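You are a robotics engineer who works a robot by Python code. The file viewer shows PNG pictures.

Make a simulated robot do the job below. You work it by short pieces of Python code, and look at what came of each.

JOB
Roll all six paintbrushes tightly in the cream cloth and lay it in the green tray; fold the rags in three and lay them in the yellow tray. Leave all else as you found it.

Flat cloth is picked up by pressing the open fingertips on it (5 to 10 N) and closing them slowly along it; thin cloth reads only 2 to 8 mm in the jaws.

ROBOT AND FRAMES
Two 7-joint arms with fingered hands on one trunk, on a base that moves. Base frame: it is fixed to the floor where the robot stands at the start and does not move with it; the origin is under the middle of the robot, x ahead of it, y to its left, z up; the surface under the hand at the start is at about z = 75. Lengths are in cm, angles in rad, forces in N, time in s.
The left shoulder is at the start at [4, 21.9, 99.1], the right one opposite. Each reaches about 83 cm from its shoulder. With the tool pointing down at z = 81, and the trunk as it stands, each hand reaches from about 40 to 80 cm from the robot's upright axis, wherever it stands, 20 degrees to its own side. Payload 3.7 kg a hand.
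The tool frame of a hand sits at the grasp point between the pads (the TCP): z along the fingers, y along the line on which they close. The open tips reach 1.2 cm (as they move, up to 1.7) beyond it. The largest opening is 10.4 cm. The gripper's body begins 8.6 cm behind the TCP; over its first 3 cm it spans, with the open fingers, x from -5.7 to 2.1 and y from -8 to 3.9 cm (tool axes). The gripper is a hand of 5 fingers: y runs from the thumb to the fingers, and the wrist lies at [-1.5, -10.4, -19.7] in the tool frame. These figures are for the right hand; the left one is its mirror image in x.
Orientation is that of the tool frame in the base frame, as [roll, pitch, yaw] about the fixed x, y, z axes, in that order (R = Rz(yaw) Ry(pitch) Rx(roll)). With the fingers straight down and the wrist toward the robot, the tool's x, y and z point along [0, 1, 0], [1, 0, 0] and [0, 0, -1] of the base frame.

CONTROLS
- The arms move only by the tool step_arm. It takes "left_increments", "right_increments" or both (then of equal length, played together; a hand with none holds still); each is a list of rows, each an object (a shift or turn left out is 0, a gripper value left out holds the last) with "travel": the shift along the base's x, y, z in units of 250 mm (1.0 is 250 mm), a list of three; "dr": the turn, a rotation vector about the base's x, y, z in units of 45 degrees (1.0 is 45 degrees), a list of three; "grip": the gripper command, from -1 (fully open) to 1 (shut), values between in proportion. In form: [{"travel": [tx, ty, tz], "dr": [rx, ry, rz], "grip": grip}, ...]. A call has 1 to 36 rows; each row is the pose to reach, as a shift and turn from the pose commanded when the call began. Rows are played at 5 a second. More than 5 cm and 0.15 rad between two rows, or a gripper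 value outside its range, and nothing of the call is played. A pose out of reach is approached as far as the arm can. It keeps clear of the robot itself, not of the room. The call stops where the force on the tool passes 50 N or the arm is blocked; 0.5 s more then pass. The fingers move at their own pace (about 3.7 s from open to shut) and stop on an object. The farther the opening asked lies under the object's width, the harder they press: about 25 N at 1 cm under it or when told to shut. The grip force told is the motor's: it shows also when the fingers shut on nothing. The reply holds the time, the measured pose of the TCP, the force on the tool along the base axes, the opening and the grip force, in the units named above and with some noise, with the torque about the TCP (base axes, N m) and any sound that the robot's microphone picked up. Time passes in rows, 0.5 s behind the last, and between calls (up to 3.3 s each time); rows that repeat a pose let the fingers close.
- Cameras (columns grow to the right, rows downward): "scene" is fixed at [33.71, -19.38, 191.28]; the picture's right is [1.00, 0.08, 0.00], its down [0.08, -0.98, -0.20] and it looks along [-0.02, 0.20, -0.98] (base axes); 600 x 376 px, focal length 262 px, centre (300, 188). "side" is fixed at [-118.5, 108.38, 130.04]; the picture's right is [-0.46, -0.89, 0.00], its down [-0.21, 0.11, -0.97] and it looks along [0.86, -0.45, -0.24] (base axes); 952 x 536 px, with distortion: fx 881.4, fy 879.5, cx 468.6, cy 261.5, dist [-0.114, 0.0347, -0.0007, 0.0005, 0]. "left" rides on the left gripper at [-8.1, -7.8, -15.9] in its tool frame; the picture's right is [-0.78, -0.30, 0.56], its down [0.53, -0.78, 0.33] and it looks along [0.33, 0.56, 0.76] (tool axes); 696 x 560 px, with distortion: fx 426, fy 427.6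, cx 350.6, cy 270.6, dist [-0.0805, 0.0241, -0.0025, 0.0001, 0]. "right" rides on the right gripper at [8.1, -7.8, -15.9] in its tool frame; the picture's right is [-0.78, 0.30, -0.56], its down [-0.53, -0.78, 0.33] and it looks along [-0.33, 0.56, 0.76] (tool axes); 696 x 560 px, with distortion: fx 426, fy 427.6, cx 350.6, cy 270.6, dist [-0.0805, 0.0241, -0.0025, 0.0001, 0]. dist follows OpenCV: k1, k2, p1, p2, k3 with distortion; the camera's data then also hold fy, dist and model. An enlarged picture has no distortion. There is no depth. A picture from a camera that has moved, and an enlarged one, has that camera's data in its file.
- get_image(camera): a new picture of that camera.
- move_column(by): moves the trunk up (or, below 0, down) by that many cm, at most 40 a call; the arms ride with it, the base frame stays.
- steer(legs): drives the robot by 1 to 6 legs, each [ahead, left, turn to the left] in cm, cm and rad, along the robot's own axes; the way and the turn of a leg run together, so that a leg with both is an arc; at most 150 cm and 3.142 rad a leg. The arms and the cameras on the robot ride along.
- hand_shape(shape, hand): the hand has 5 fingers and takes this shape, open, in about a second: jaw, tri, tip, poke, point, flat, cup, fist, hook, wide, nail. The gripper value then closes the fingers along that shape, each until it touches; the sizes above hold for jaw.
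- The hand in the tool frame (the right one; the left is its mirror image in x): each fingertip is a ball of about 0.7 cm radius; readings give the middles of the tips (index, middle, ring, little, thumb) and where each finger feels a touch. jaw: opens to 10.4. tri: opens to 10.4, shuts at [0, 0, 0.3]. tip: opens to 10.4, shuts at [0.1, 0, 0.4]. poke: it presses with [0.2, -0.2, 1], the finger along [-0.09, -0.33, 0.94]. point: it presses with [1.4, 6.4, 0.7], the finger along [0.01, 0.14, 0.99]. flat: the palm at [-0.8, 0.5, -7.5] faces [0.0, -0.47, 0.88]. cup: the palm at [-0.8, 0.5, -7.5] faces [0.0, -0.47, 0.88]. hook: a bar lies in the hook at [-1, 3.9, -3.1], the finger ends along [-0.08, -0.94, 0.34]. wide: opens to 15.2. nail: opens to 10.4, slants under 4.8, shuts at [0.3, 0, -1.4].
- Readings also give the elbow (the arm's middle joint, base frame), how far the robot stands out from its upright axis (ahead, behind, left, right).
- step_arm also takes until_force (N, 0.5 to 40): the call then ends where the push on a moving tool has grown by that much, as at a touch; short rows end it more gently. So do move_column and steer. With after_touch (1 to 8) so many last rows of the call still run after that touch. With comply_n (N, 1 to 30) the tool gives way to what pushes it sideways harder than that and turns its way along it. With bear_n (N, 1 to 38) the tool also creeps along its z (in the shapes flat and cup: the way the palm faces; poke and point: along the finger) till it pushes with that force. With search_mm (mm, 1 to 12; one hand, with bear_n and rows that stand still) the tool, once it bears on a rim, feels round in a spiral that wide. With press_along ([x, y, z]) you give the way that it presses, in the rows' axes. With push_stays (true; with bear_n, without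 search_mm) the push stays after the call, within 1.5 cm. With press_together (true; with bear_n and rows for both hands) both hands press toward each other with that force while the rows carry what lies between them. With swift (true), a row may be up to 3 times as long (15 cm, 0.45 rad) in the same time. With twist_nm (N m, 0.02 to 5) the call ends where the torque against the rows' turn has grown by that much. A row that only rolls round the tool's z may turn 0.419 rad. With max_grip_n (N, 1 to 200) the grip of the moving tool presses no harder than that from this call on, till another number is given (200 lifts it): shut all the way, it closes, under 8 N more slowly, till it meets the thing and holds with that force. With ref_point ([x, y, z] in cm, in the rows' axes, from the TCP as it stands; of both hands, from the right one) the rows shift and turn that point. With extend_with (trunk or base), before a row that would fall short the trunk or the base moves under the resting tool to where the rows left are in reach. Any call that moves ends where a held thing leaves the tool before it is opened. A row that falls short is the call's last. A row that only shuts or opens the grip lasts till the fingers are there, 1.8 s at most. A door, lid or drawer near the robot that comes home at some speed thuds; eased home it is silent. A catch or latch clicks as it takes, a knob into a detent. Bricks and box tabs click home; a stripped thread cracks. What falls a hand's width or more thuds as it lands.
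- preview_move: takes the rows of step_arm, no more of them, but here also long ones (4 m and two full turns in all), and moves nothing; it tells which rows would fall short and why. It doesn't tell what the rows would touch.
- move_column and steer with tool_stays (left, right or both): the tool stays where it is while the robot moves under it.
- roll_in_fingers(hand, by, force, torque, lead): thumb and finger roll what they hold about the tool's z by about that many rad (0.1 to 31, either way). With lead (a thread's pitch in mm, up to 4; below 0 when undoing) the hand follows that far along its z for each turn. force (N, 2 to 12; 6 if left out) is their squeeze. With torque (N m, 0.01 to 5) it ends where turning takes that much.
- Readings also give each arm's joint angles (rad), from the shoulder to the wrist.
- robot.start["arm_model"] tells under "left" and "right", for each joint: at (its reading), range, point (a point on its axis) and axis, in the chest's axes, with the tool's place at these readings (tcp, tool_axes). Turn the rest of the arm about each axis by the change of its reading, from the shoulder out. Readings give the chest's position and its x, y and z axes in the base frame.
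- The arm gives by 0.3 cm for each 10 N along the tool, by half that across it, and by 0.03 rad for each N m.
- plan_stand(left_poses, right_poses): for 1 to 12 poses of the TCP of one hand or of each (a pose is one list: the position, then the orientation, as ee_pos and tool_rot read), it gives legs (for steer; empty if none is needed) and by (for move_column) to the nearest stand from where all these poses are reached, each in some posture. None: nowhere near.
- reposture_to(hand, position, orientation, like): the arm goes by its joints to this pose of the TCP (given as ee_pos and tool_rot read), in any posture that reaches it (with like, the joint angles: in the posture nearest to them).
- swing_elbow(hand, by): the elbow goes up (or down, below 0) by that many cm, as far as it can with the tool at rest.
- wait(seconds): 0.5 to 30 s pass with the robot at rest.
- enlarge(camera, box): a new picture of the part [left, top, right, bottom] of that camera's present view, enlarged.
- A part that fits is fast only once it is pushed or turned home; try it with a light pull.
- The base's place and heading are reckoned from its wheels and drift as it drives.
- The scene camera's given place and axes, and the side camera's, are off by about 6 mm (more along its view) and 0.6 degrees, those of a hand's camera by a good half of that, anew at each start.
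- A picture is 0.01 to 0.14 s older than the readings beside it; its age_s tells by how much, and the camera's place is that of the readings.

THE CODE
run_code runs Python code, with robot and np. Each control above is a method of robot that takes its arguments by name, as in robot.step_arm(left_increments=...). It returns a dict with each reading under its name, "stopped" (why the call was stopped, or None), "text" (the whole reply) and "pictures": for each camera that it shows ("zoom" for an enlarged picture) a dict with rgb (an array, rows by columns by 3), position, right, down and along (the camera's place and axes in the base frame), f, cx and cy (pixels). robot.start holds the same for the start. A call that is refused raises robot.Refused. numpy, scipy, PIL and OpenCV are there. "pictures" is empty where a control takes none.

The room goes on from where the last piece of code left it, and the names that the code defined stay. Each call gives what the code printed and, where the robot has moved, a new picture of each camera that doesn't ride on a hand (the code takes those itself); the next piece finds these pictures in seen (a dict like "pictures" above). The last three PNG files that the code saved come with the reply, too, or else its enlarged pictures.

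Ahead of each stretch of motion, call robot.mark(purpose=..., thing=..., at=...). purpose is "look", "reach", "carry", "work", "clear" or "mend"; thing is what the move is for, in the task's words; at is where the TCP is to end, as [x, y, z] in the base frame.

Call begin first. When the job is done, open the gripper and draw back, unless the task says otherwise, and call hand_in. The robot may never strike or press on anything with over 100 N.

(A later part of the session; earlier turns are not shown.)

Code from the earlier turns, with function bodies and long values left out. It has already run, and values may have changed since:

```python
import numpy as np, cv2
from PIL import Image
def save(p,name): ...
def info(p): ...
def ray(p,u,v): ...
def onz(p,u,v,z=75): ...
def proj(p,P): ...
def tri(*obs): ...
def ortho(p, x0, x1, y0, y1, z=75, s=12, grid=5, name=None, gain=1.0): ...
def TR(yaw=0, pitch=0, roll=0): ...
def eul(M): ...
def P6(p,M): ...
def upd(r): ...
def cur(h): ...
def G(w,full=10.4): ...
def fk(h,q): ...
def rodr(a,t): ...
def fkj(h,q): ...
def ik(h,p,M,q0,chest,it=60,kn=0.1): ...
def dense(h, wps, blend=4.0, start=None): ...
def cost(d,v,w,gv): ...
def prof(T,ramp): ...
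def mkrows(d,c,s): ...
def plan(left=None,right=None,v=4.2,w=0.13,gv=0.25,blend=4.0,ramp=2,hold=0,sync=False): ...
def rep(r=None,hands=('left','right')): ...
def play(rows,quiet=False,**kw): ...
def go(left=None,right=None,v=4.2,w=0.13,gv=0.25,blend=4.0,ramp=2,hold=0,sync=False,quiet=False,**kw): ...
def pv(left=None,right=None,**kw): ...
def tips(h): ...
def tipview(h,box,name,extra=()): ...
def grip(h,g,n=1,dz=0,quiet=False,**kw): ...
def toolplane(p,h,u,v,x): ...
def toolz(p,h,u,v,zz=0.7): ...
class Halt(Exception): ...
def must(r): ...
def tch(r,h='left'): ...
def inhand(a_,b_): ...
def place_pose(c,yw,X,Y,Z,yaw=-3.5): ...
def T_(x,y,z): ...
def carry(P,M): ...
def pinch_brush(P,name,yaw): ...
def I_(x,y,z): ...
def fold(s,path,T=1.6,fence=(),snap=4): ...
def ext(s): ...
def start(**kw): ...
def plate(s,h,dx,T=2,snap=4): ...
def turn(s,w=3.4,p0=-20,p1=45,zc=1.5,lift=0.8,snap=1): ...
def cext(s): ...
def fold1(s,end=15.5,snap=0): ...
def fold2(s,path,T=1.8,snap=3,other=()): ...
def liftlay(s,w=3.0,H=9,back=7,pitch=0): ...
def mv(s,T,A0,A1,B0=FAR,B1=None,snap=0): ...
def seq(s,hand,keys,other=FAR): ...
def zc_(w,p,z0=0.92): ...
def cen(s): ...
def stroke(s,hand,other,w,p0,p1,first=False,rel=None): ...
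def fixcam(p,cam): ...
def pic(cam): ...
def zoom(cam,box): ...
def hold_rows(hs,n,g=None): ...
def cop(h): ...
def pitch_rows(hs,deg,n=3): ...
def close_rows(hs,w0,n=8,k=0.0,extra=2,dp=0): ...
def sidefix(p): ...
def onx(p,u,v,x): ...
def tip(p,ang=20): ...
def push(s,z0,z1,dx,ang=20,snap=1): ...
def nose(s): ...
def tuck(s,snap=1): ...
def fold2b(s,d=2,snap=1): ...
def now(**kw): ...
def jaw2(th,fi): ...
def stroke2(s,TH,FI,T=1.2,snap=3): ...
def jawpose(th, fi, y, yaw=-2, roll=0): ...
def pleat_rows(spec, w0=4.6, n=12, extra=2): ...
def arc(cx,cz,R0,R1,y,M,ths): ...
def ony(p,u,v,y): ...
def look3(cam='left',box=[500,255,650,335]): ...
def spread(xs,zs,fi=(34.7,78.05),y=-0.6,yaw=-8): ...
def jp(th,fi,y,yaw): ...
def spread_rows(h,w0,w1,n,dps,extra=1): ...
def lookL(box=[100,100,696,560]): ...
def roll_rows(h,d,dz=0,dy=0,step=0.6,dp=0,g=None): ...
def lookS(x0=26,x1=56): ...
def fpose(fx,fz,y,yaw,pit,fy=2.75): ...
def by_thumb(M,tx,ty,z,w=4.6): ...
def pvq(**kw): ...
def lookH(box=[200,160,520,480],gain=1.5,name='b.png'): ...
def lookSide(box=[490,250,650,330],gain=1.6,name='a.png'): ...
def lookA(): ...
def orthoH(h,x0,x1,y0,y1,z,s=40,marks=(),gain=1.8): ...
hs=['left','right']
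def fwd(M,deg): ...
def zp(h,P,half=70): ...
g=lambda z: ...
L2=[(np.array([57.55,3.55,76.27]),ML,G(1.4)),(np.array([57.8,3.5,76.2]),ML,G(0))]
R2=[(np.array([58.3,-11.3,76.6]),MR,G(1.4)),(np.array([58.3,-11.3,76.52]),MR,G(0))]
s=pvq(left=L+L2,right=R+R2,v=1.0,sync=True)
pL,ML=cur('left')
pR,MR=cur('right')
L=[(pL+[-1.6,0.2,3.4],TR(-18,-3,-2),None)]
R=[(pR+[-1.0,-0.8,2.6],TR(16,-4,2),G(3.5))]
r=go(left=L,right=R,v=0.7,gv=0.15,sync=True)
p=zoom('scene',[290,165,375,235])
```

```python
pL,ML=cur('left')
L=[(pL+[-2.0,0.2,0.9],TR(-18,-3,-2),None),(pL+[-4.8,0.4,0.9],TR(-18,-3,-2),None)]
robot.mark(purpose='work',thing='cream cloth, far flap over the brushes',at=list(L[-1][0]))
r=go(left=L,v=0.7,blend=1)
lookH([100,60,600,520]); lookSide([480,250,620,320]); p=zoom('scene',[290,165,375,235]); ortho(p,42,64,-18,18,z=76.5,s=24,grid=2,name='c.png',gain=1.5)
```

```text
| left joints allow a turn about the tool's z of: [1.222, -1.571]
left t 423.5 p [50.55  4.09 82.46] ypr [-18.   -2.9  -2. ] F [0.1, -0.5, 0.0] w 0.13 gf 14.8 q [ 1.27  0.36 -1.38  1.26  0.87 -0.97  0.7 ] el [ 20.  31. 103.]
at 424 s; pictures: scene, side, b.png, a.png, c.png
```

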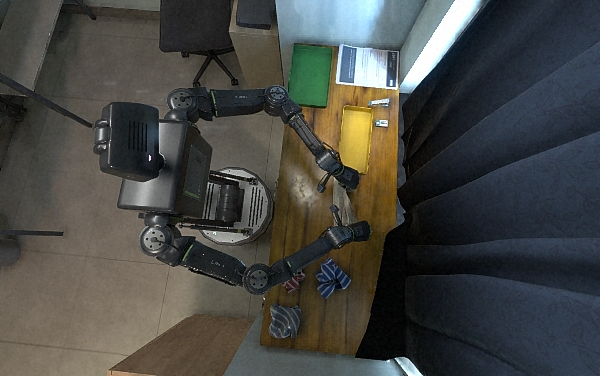

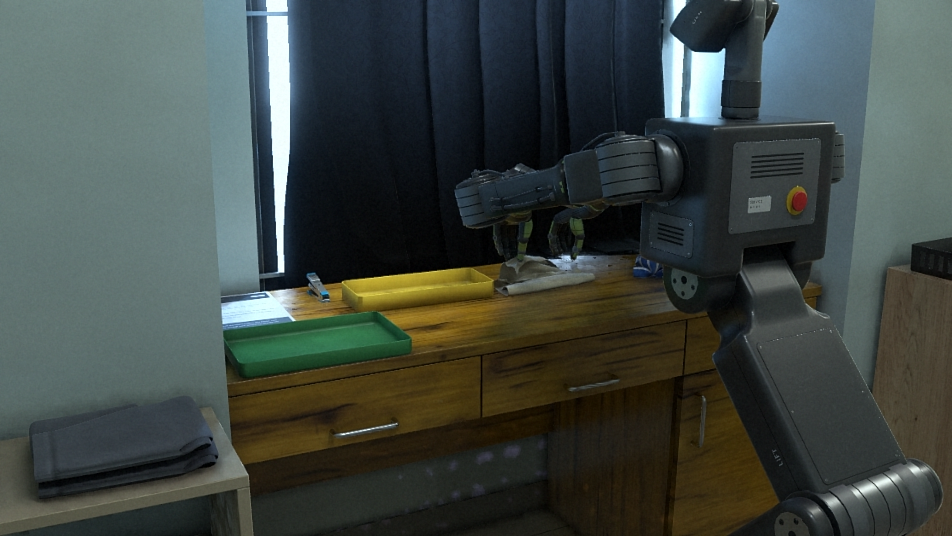

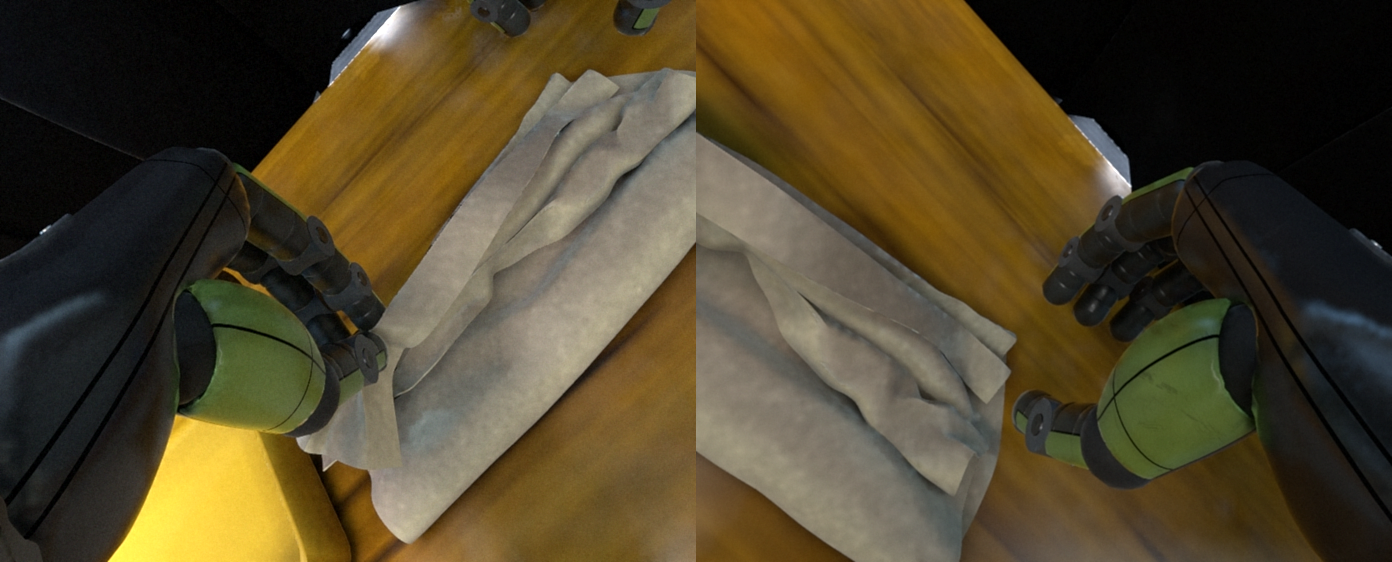

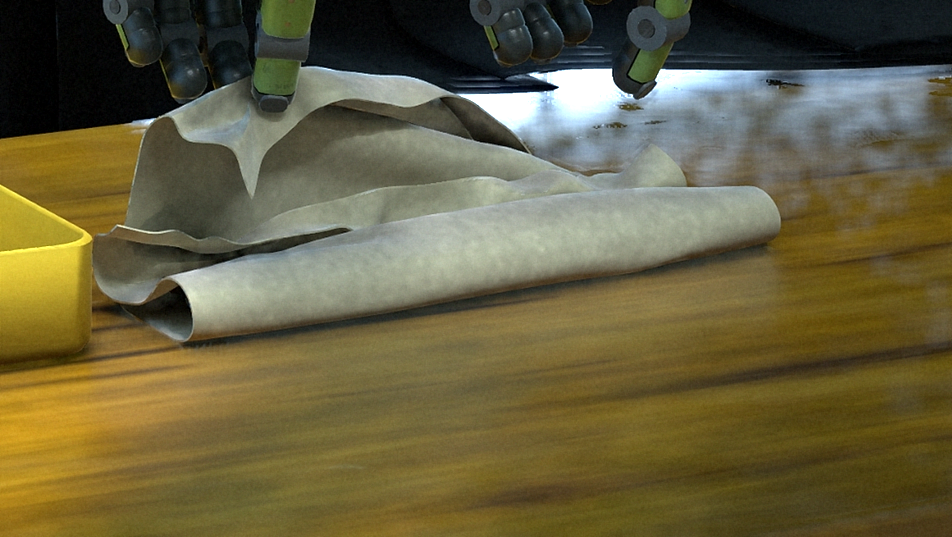

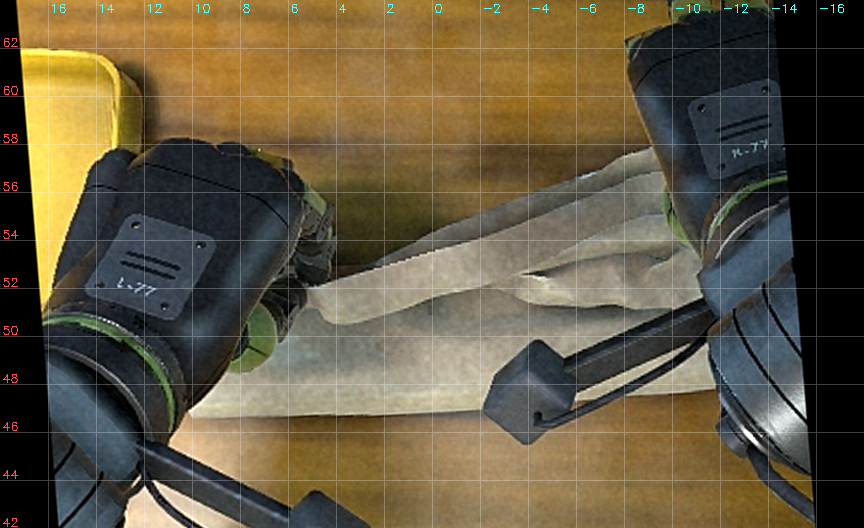

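```python
z1=zp('left',[55.5,-8,77],half=85); z2=zp('right',[55.5,-8,77],half=110)
Image.fromarray(np.hstack([g(z1),g(z2)])).save('b.png')
PL=pic('left'); PR=pic('right')
a=ortho(PL,48,62,-15,3,z=77.0,s=44,grid=1,gain=1.8); b=ortho(PR,48,62,-15,3,z=77.2,s=44,grid=1,gain=1.8)
Image.fromarray(np.hstack([a,b])).save('a.png'); print(PL['position'],PR['position'])
```

```text
[39.87 -0.22 98.17] [45.51 -7.08 96.42]
at 424 s; pictures: b.png, a.png
```

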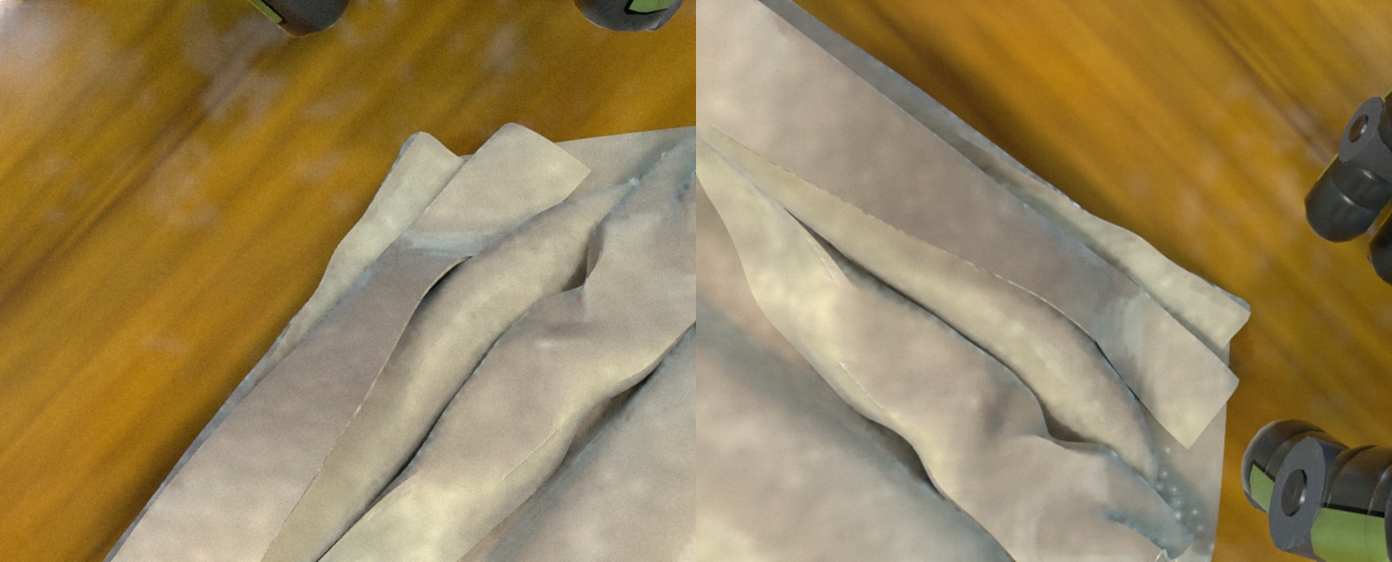

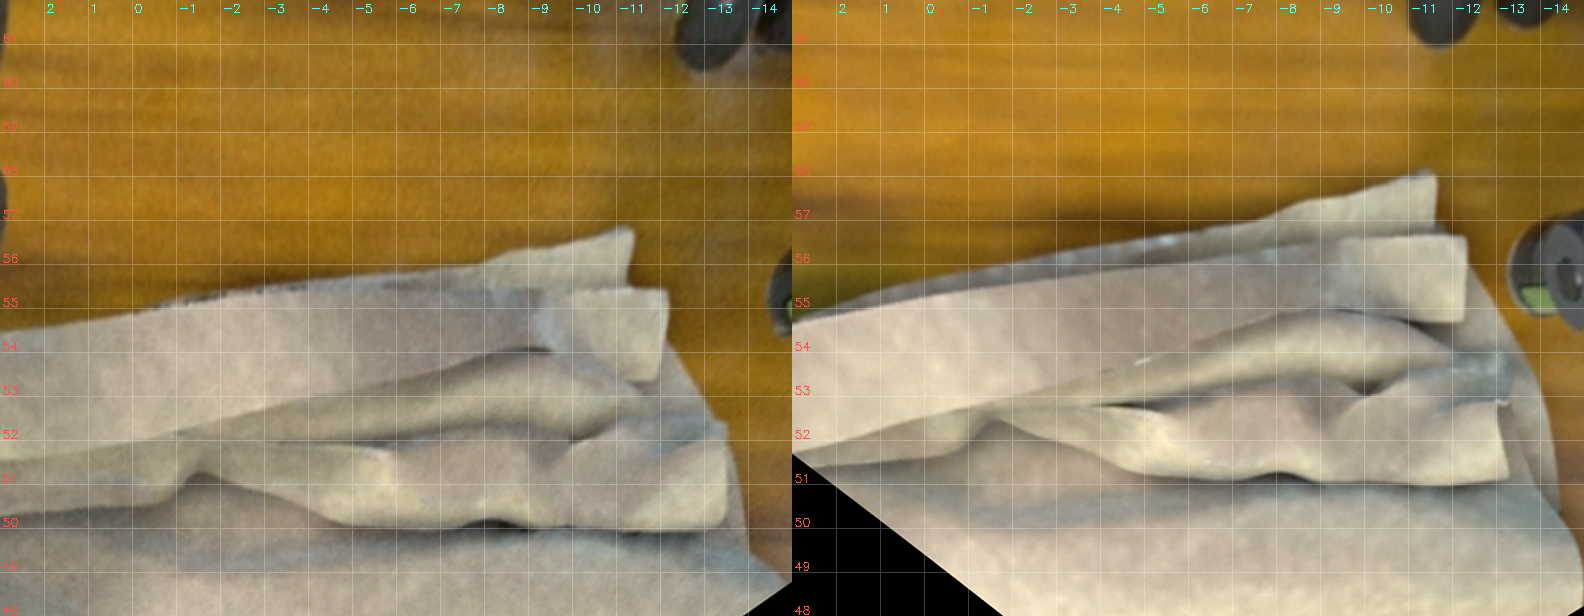

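```python
S=lookSide([510,255,590,300],gain=1.8)
im=np.array(Image.open('a.png')); o=np.array(PR['position'])
def drawrays(im,S,o,pts,z0,col,zs=np.arange(75,82.1,1)):
    for (x,y) in pts:
        d=np.array([x,y,z0])-o
        P=np.array([o+d*(z-o[2])/d[2] for z in zs]); uv=proj(S,P)
        for (u,v),z in zip(uv,zs):
            cv2.circle(im,(int(u),int(v)),2,col,-1)
            if z in(76,78,80): cv2.putText(im,'%d'%z,(int(u)+3,int(v)+3),0,0.33,col,1)
        cv2.putText(im,'y%g'%y,(int(uv[-1][0])-8,int(uv[-1][1])-8),0,0.4,col,1)
drawrays(im,S,o,[(55.3,0),(55.9,-4),(56.4,-7),(56.65,-10)],77.2,(255,60,60))
drawrays(im,S,o,[(52.7,-1),(53.5,-4),(54.3,-6.5),(54.9,-8.5)],77.2,(60,255,255))
for t in tips('right'): 
    u,v=proj(S,t); cv2.circle(im,(int(u),int(v)),4,(255,255,0),1)
for t in tips('left')+[0.75,0.8,0.25]: 
    u,v=proj(S,t); cv2.circle(im,(int(u),int(v)),4,(0,255,0),1)
Image.fromarray(im).resize((1428,804)).save('a.png')
```

```text
at 424 s; pictures: a.png
```

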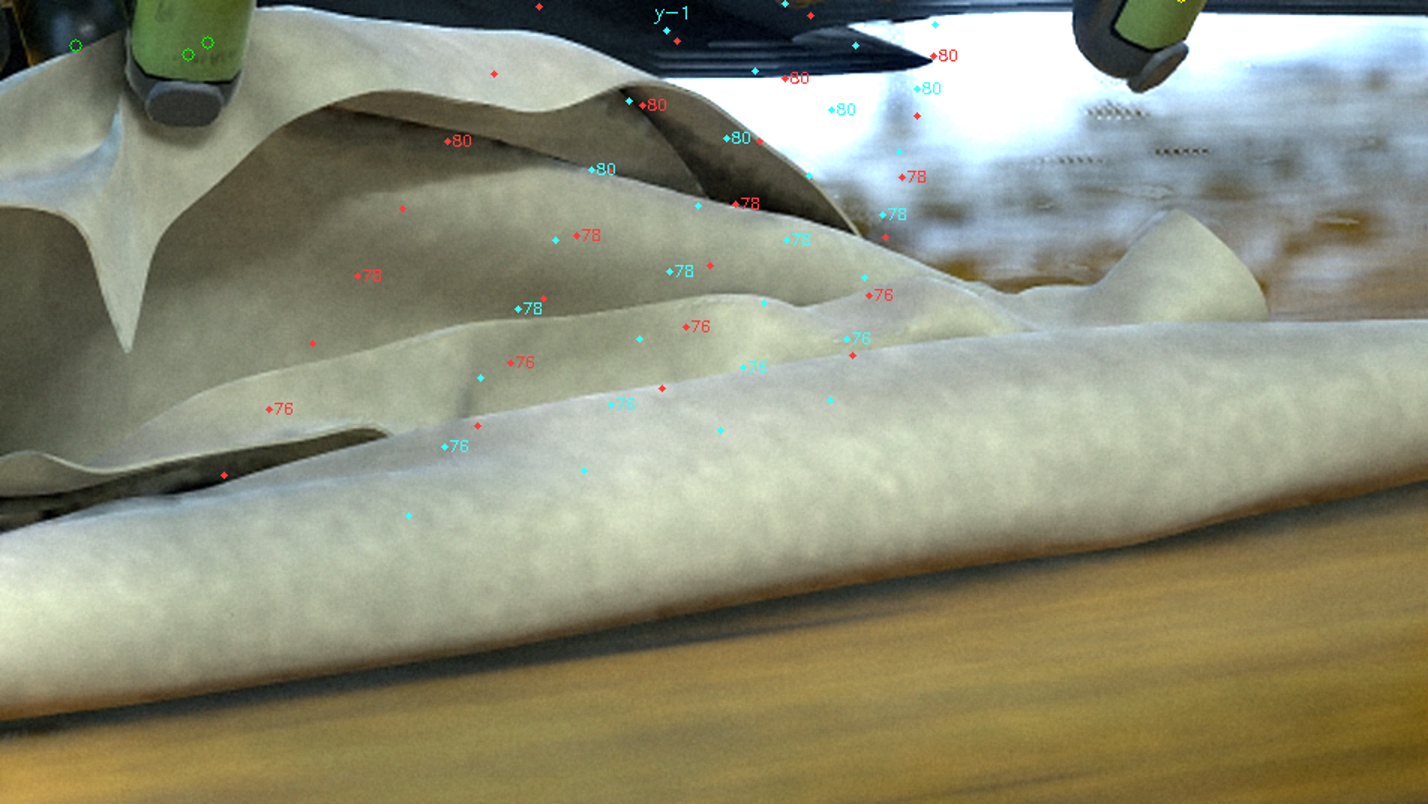

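```python
MR=TR(11,1,2)
R=[(np.array([56.95,-9.4,80.2]),MR,G(2.2)),(np.array([57.0,-8.95,78.9]),MR,G(2.1)),(np.array([57.0,-8.95,76.65]),MR,G(2.1))]
s=pvq(right=R,v=1.0); print(s)
robot.mark(purpose='mend',thing='cream cloth, far flap',at=[57.0,-8.95,76.65])
if 'every row' in s:
    r=go(right=R,v=0.9,blend=0.8,until_force=5); tch(r,'right'); print(tips('right').round(2))
lookH([150,100,560,480]); lookSide([480,250,620,320])
```

```text
9 rows: every row is in reach
  | right joints allow a turn about the tool's z of: [0.698, 0.0]
right t 426.8 p [57.05 -8.98 76.69] ypr [11.   1.   1.8] F [0.3, 0.0, 0.3] w 2.11 gf 0.1 q [ 1.36  0.16 -1.7   0.66 -1.83  0.71 -2.66] el [ 22. -25. 104.]
  tips [[0.66, 1.84, 0.38], [-1.17, 1.87, 0.36], [-2.84, 1.9, 0.09], [-4.3, 2.16, -1.16], [-0.05, -1.8, 0.32]] touch None
[[ 58.72  -7.97  76.3 ]
 [ 59.1   -9.76  76.26]
 [ 59.45 -11.4   76.48]
 [ 60.01 -12.82  77.68]
 [ 55.29  -9.36  76.4 ]]
at 427 s; pictures: scene, side, b.png, a.png
```

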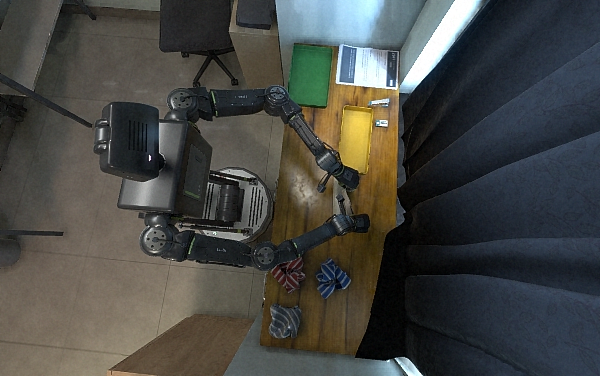

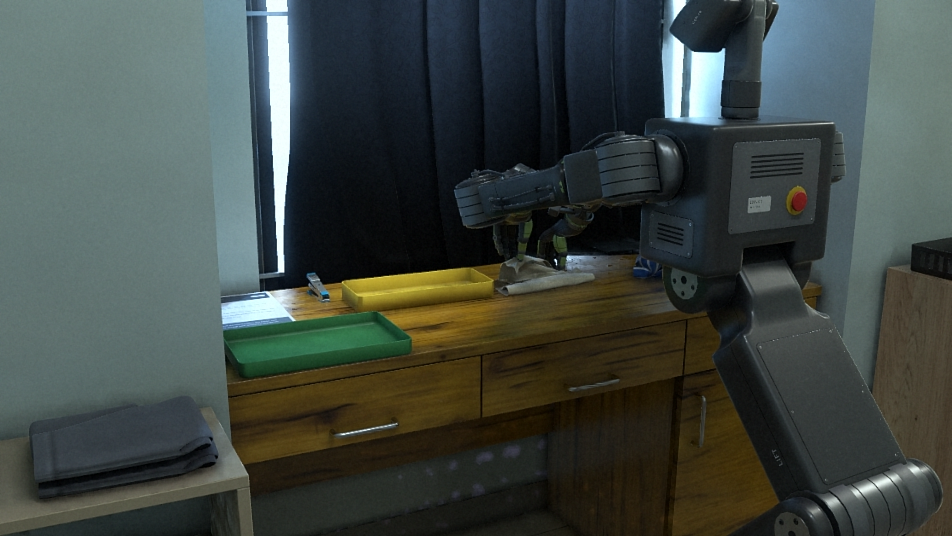

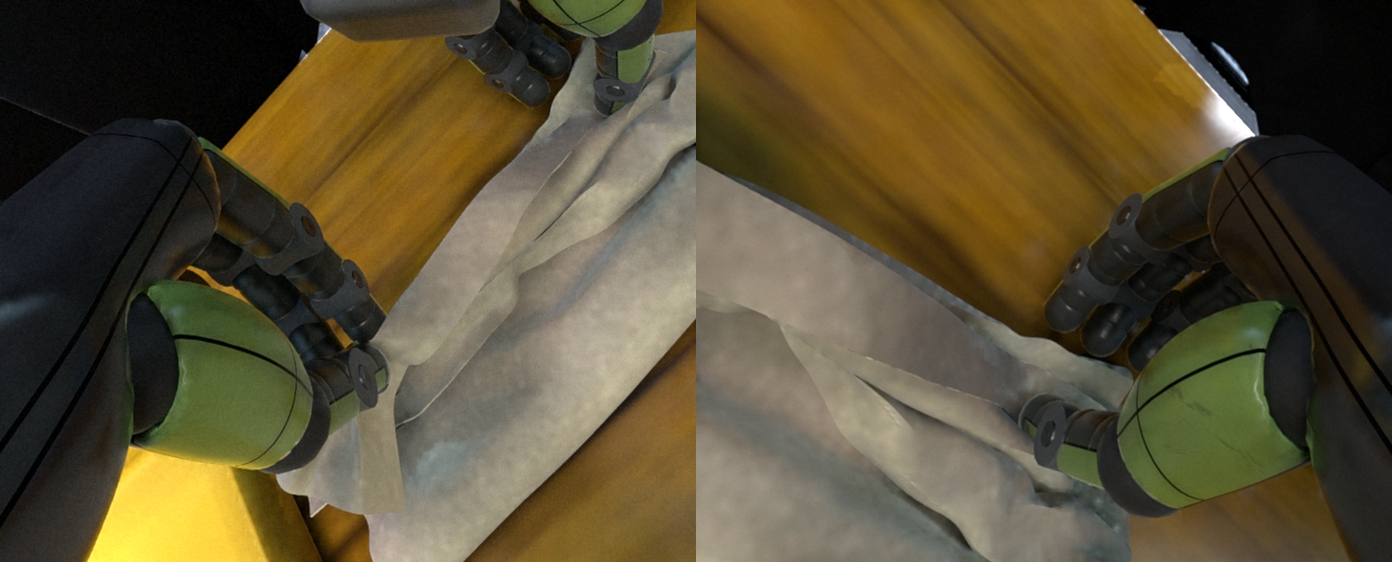

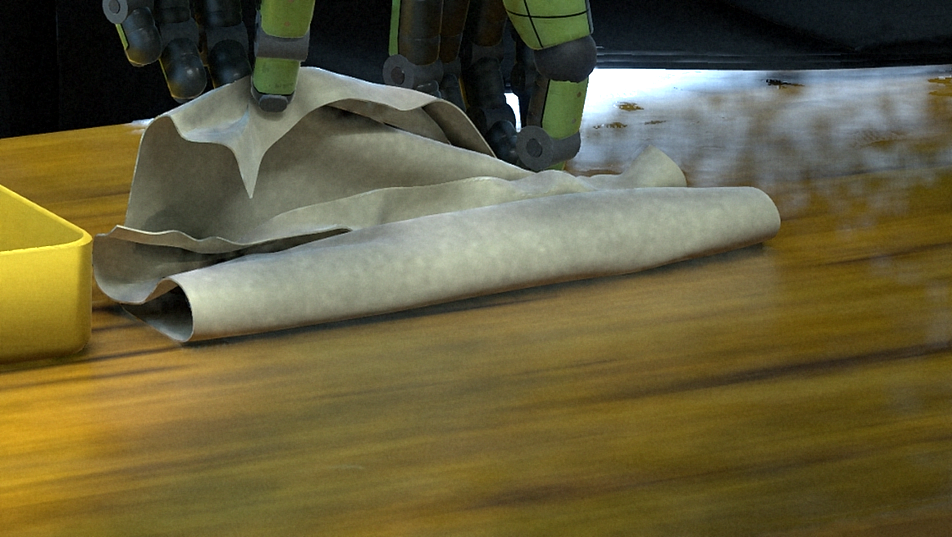

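```python
R=[(np.array([56.85,-8.8,76.48]),TR(15,1.5,1),G(1.8)),(np.array([56.35,-8.8,76.42]),TR(19,1.5,1),G(0.8)),(np.array([56.0,-8.9,76.4]),TR(19,1.5,1),G(0))]
robot.mark(purpose='work',thing='cream cloth, far flap',at=[56.0,-8.9,76.4])
r=go(right=R,v=0.5,gv=0.05,blend=0.1,hold=2,max_grip_n=8)
r=play(hold_rows(['right'],3,1.0),max_grip_n=15); tch(r,'right')
lookH([150,100,560,480]); lookSide([480,250,620,320])
```

```text
| right joints allow a turn about the tool's z of: [0.873, 0.0]
right t 430.2 p [56.03 -8.83 76.37] ypr [18.9  1.4  1.2] F [-0.1, 0.3, 1.4] w 0.67 gf 8.3 q [ 1.34  0.2  -1.66  0.71 -1.77  0.7  -2.86] el [ 21. -26. 104.]
  | right joints allow a turn about the tool's z of: [0.873, 0.0]
right t 430.9 p [56.   -8.83 76.4 ] ypr [18.9  1.4  1.2] F [0.0, 0.8, 2.2] w 0.47 gf 15.2 q [ 1.35  0.2  -1.66  0.71 -1.77  0.7  -2.85] el [ 21. -26. 104.]
  tips [[0.68, 0.92, 0.43], [-1.13, 0.6, 0.26], [-2.75, 0.39, -0.02], [-4.24, 0.59, -1.21], [0.08, -0.41, 0.03]] touch [[0.53, 0.98, 1.19], None, None, None, None]
at 431 s; pictures: scene, side, b.png, a.png
```

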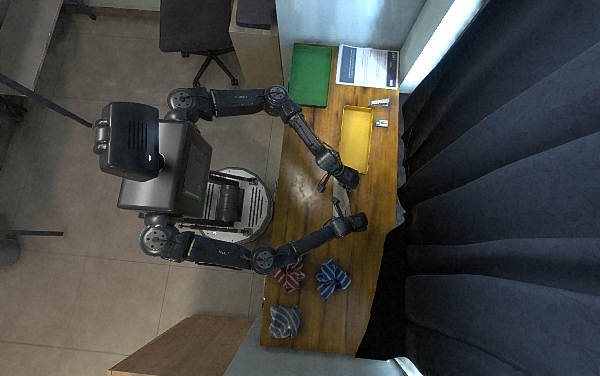

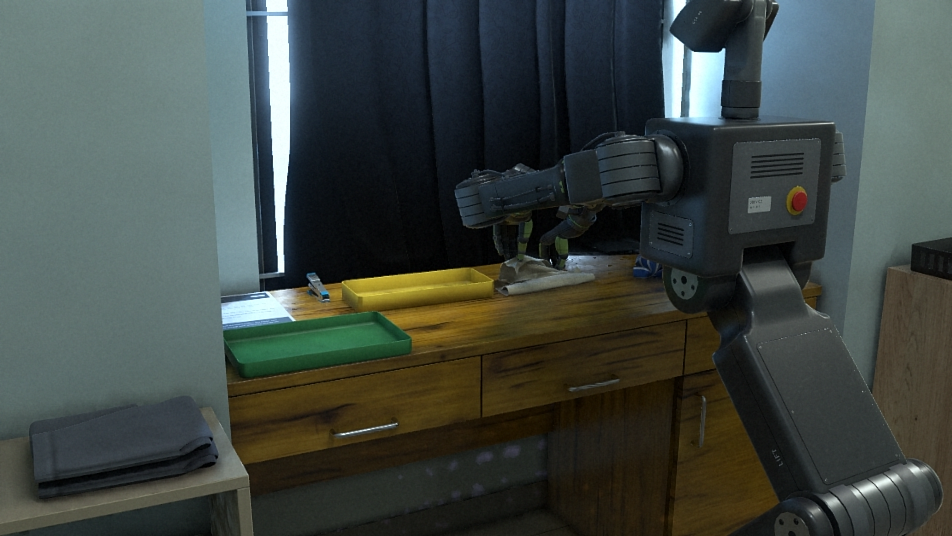

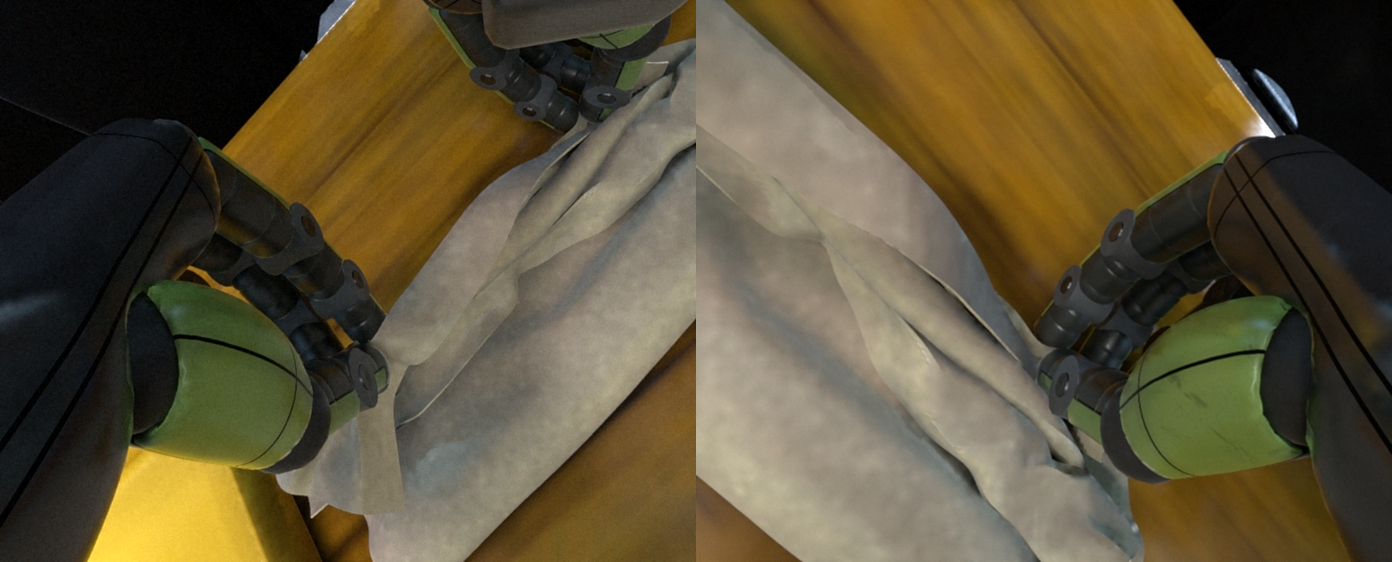

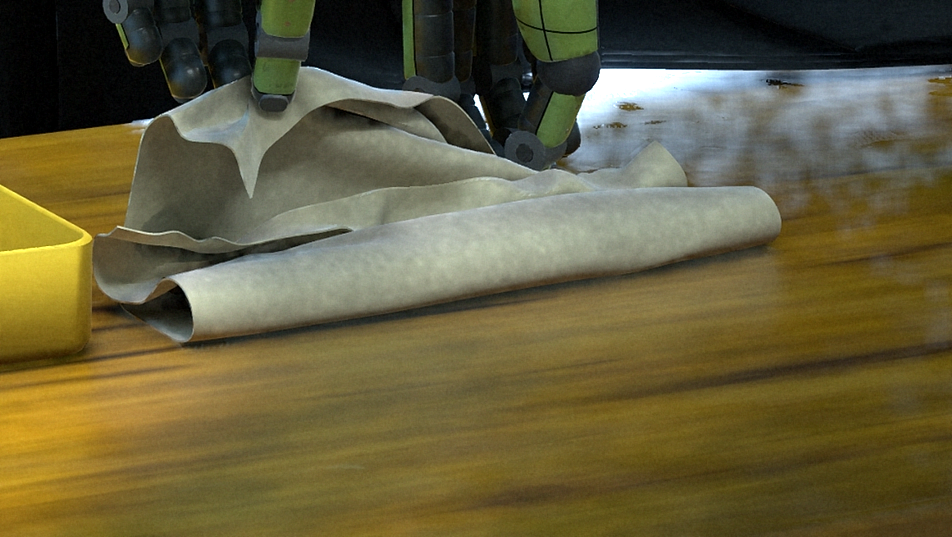

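```python
R=[(np.array([55.8,-9.3,78.2]),TR(19,0,1),None),(np.array([54.6,-10.4,80.8]),TR(20,-2,2),None)]
robot.mark(purpose='work',thing='cream cloth, far flap over the brushes',at=list(R[-1][0]))
r=go(right=R,v=0.7,blend=1); tch(r,'right')
lookH([150,100,560,480]); lookSide([480,250,620,320])
```

```text
| right joints allow a turn about the tool's z of: [1.396, 0.0]
right t 433.4 p [ 54.57 -10.51  80.81] ypr [19.8 -1.8  2.2] F [0.1, 0.1, 0.0] w 0.2 gf 14.4 q [ 1.42  0.38 -1.68  1.02 -1.85  0.71 -2.7 ] el [ 20. -32. 107.]
  tips [[0.46, 0.89, 0.46], [-1.07, 0.59, 0.29], [-2.77, 0.2, -0.08], [-4.29, 0.39, -1.13], [0.03, -0.23, 0.08]] touch None
at 433 s; pictures: scene, side, b.png, a.png
```

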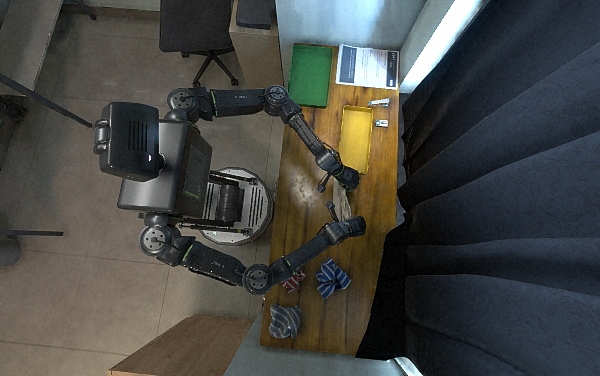

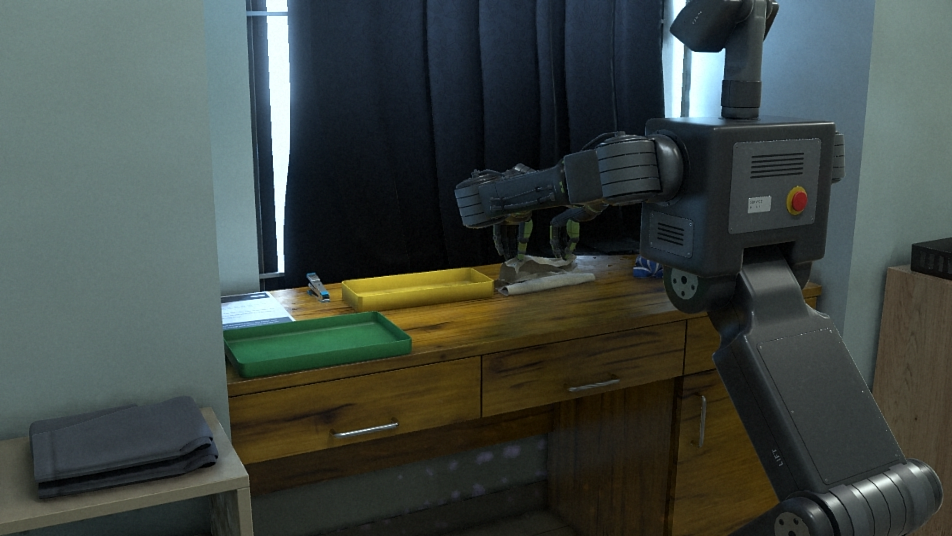

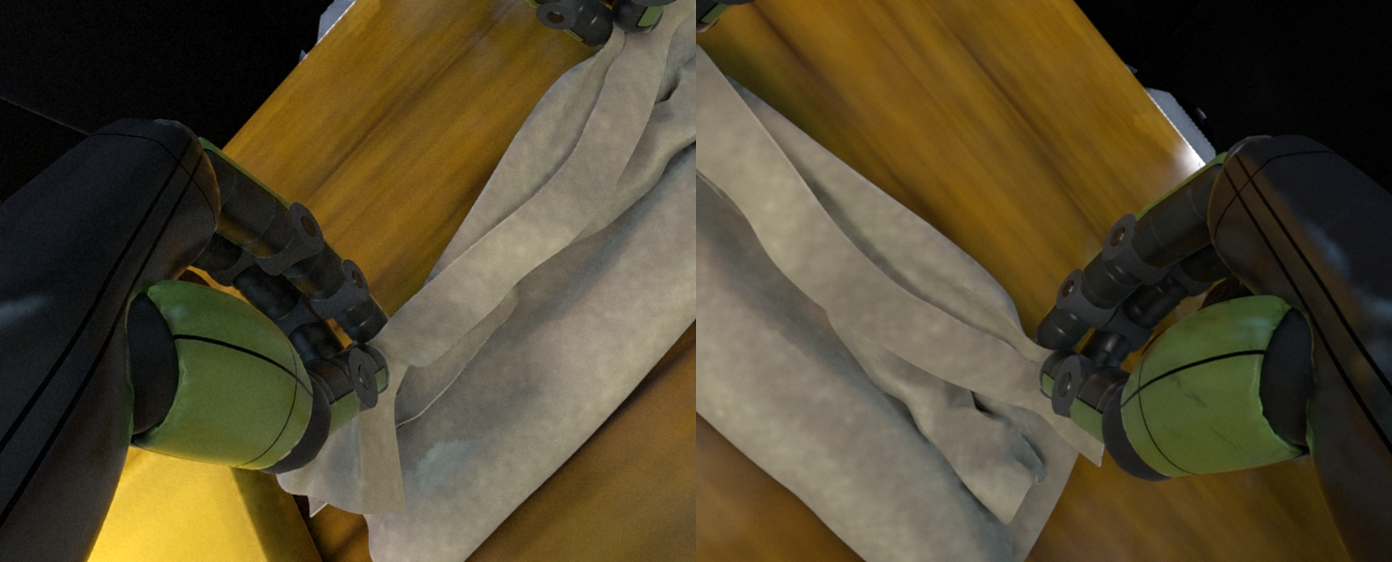

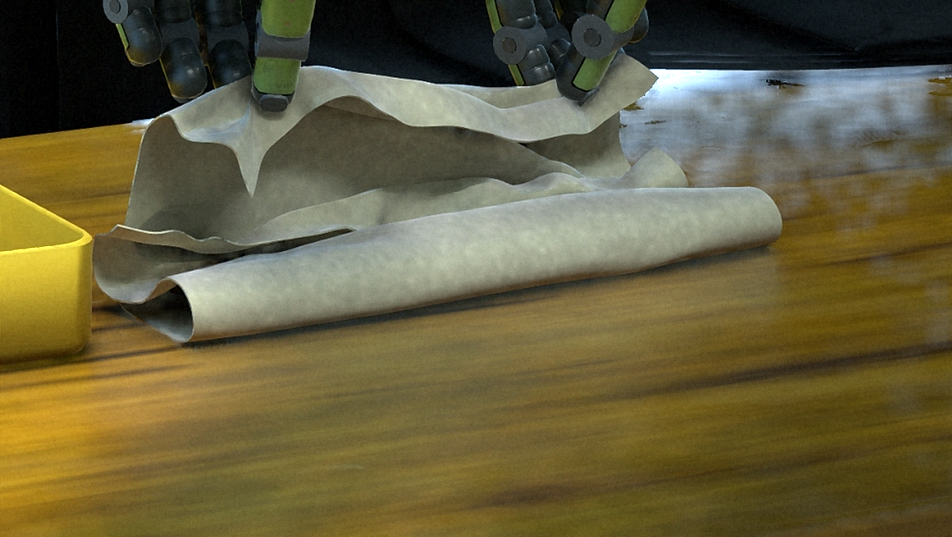

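```python
L=[(np.array([50.0,3.9,82.5]),TR(-18,-4,-2),None),(np.array([46.8,3.7,80.9]),TR(-17,-10,-2),None)]
R=[(np.array([51.7,-11.6,82.4]),TR(20,-4,2),None),(np.array([48.2,-11.7,81.2]),TR(19,-10,2),None)]
s=pvq(left=L,right=R,v=0.8,sync=True); print(s)
robot.mark(purpose='work',thing='cream cloth, far flap over the brushes',at=list(L[-1][0]))
r=go(left=L,right=R,v=0.8,blend=1,sync=True)
lookH([150,100,560,480]); lookSide([480,250,620,320]); p=zoom('scene',[290,165,375,235]); ortho(p,38,60,-18,18,z=76.5,s=24,grid=2,name='c.png',gain=1.5)
```

```text
11 rows: every row is in reach
  | left joints allow a turn about the tool's z of: [1.745, -2.094]
  | right joints allow a turn about the tool's z of: [2.269, -0.349]
left t 436.7 p [46.75  3.66 80.94] ypr [-17.  -10.   -2.1] F [-0.2, -0.1, 0.5] w 0.13 gf 15.3 q [ 1.16  0.46 -1.38  1.54  0.58 -0.97  0.96] el [ 18.  34. 100.]
right t 436.7 p [ 48.21 -11.63  81.11] ypr [19.3 -9.8  1.8] F [0.0, 0.1, 0.1] w 0.2 gf 14.7 q [ 1.38  0.64 -1.69  1.53 -2.35  0.7  -2.2 ] el [ 17. -39. 106.]
at 438 s; pictures: scene, side, b.png, a.png, c.png
```

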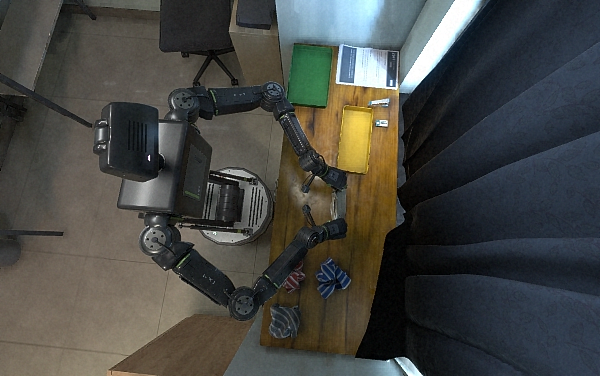

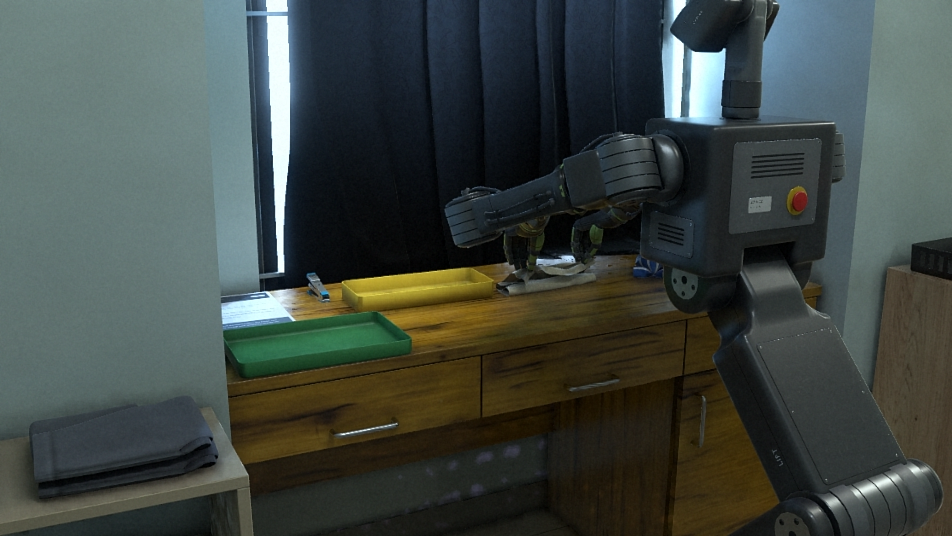

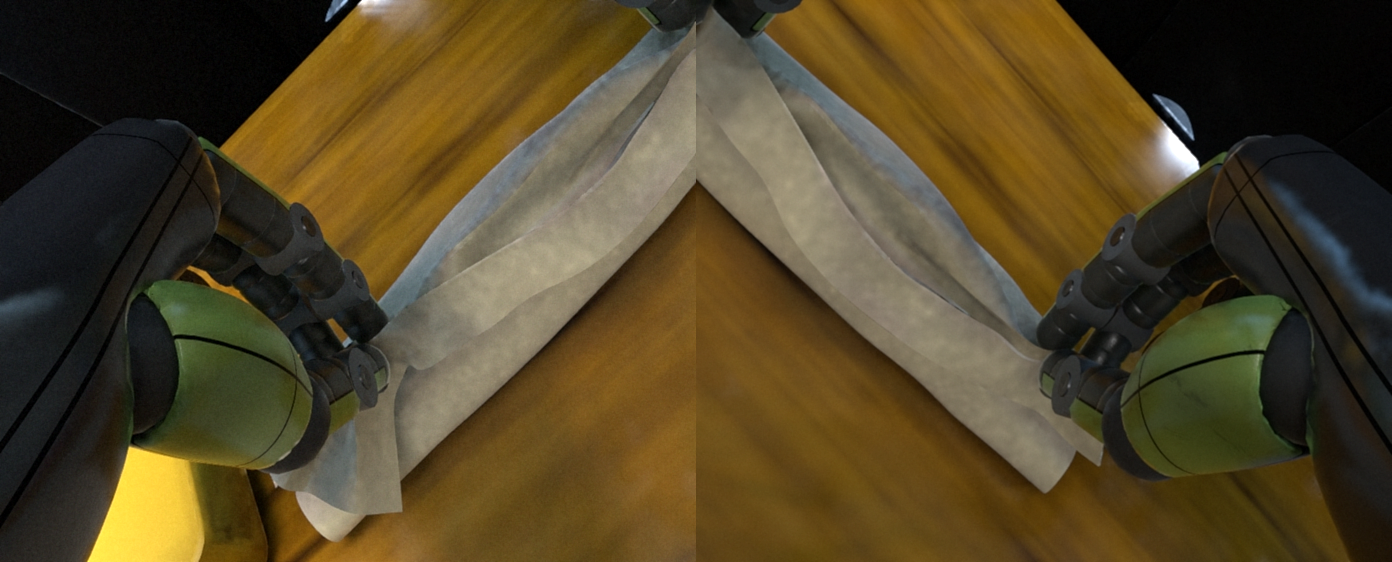

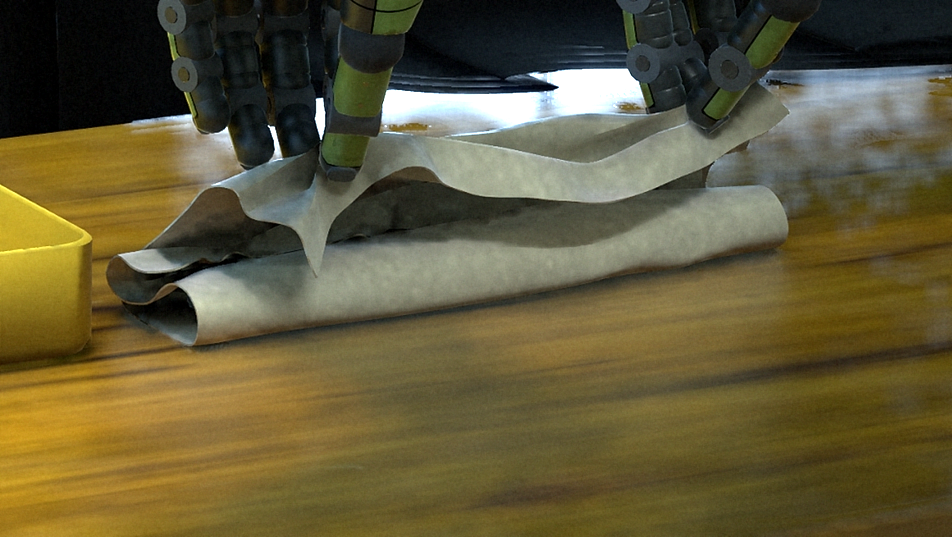

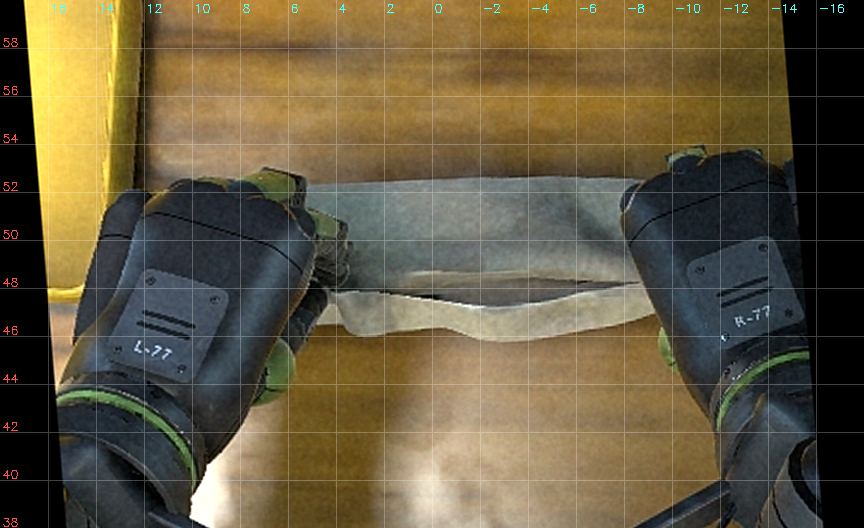

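```python
L=[(np.array([44.8,3.7,79.6]),TR(-16,-12,-2),None),(np.array([43.2,3.7,78.0]),TR(-16,-12,-2),None)]
R=[(np.array([46.0,-11.9,79.9]),TR(17,-12,2),None),(np.array([44.3,-11.9,78.3]),TR(17,-12,2),None)]
robot.mark(purpose='work',thing='cream cloth, far flap drawn tight',at=list(L[-1][0]))
r=go(left=L,right=R,v=0.6,blend=1,sync=True,until_force=5)
lookH([150,100,560,480]); lookSide([490,255,630,325]); p=zoom('scene',[290,165,375,235]); ortho(p,38,60,-18,18,z=76.5,s=24,grid=2,name='c.png',gain=1.5)
```

```text
| left joints allow a turn about the tool's z of: [0.698, -2.618]
  | right joints allow a turn about the tool's z of: [2.967, -0.524]
left t 440.6 p [43.21  3.74 77.96] ypr [-16.2 -12.2  -1.7] F [0.1, -0.3, 0.7] w 0.13 gf 14.8 q [ 1.06  0.51 -1.41  1.67  0.39 -0.99  1.11] el [16. 36. 97.]
right t 440.6 p [ 44.3  -11.98  78.3 ] ypr [ 16.9 -12.    1.9] F [0.2, 0.2, 0.3] w 0.2 gf 14.6 q [ 1.25  0.71 -1.65  1.7  -2.63  0.76 -1.98] el [ 15. -41. 103.]
at 441 s; pictures: scene, side, b.png, a.png, c.png
```

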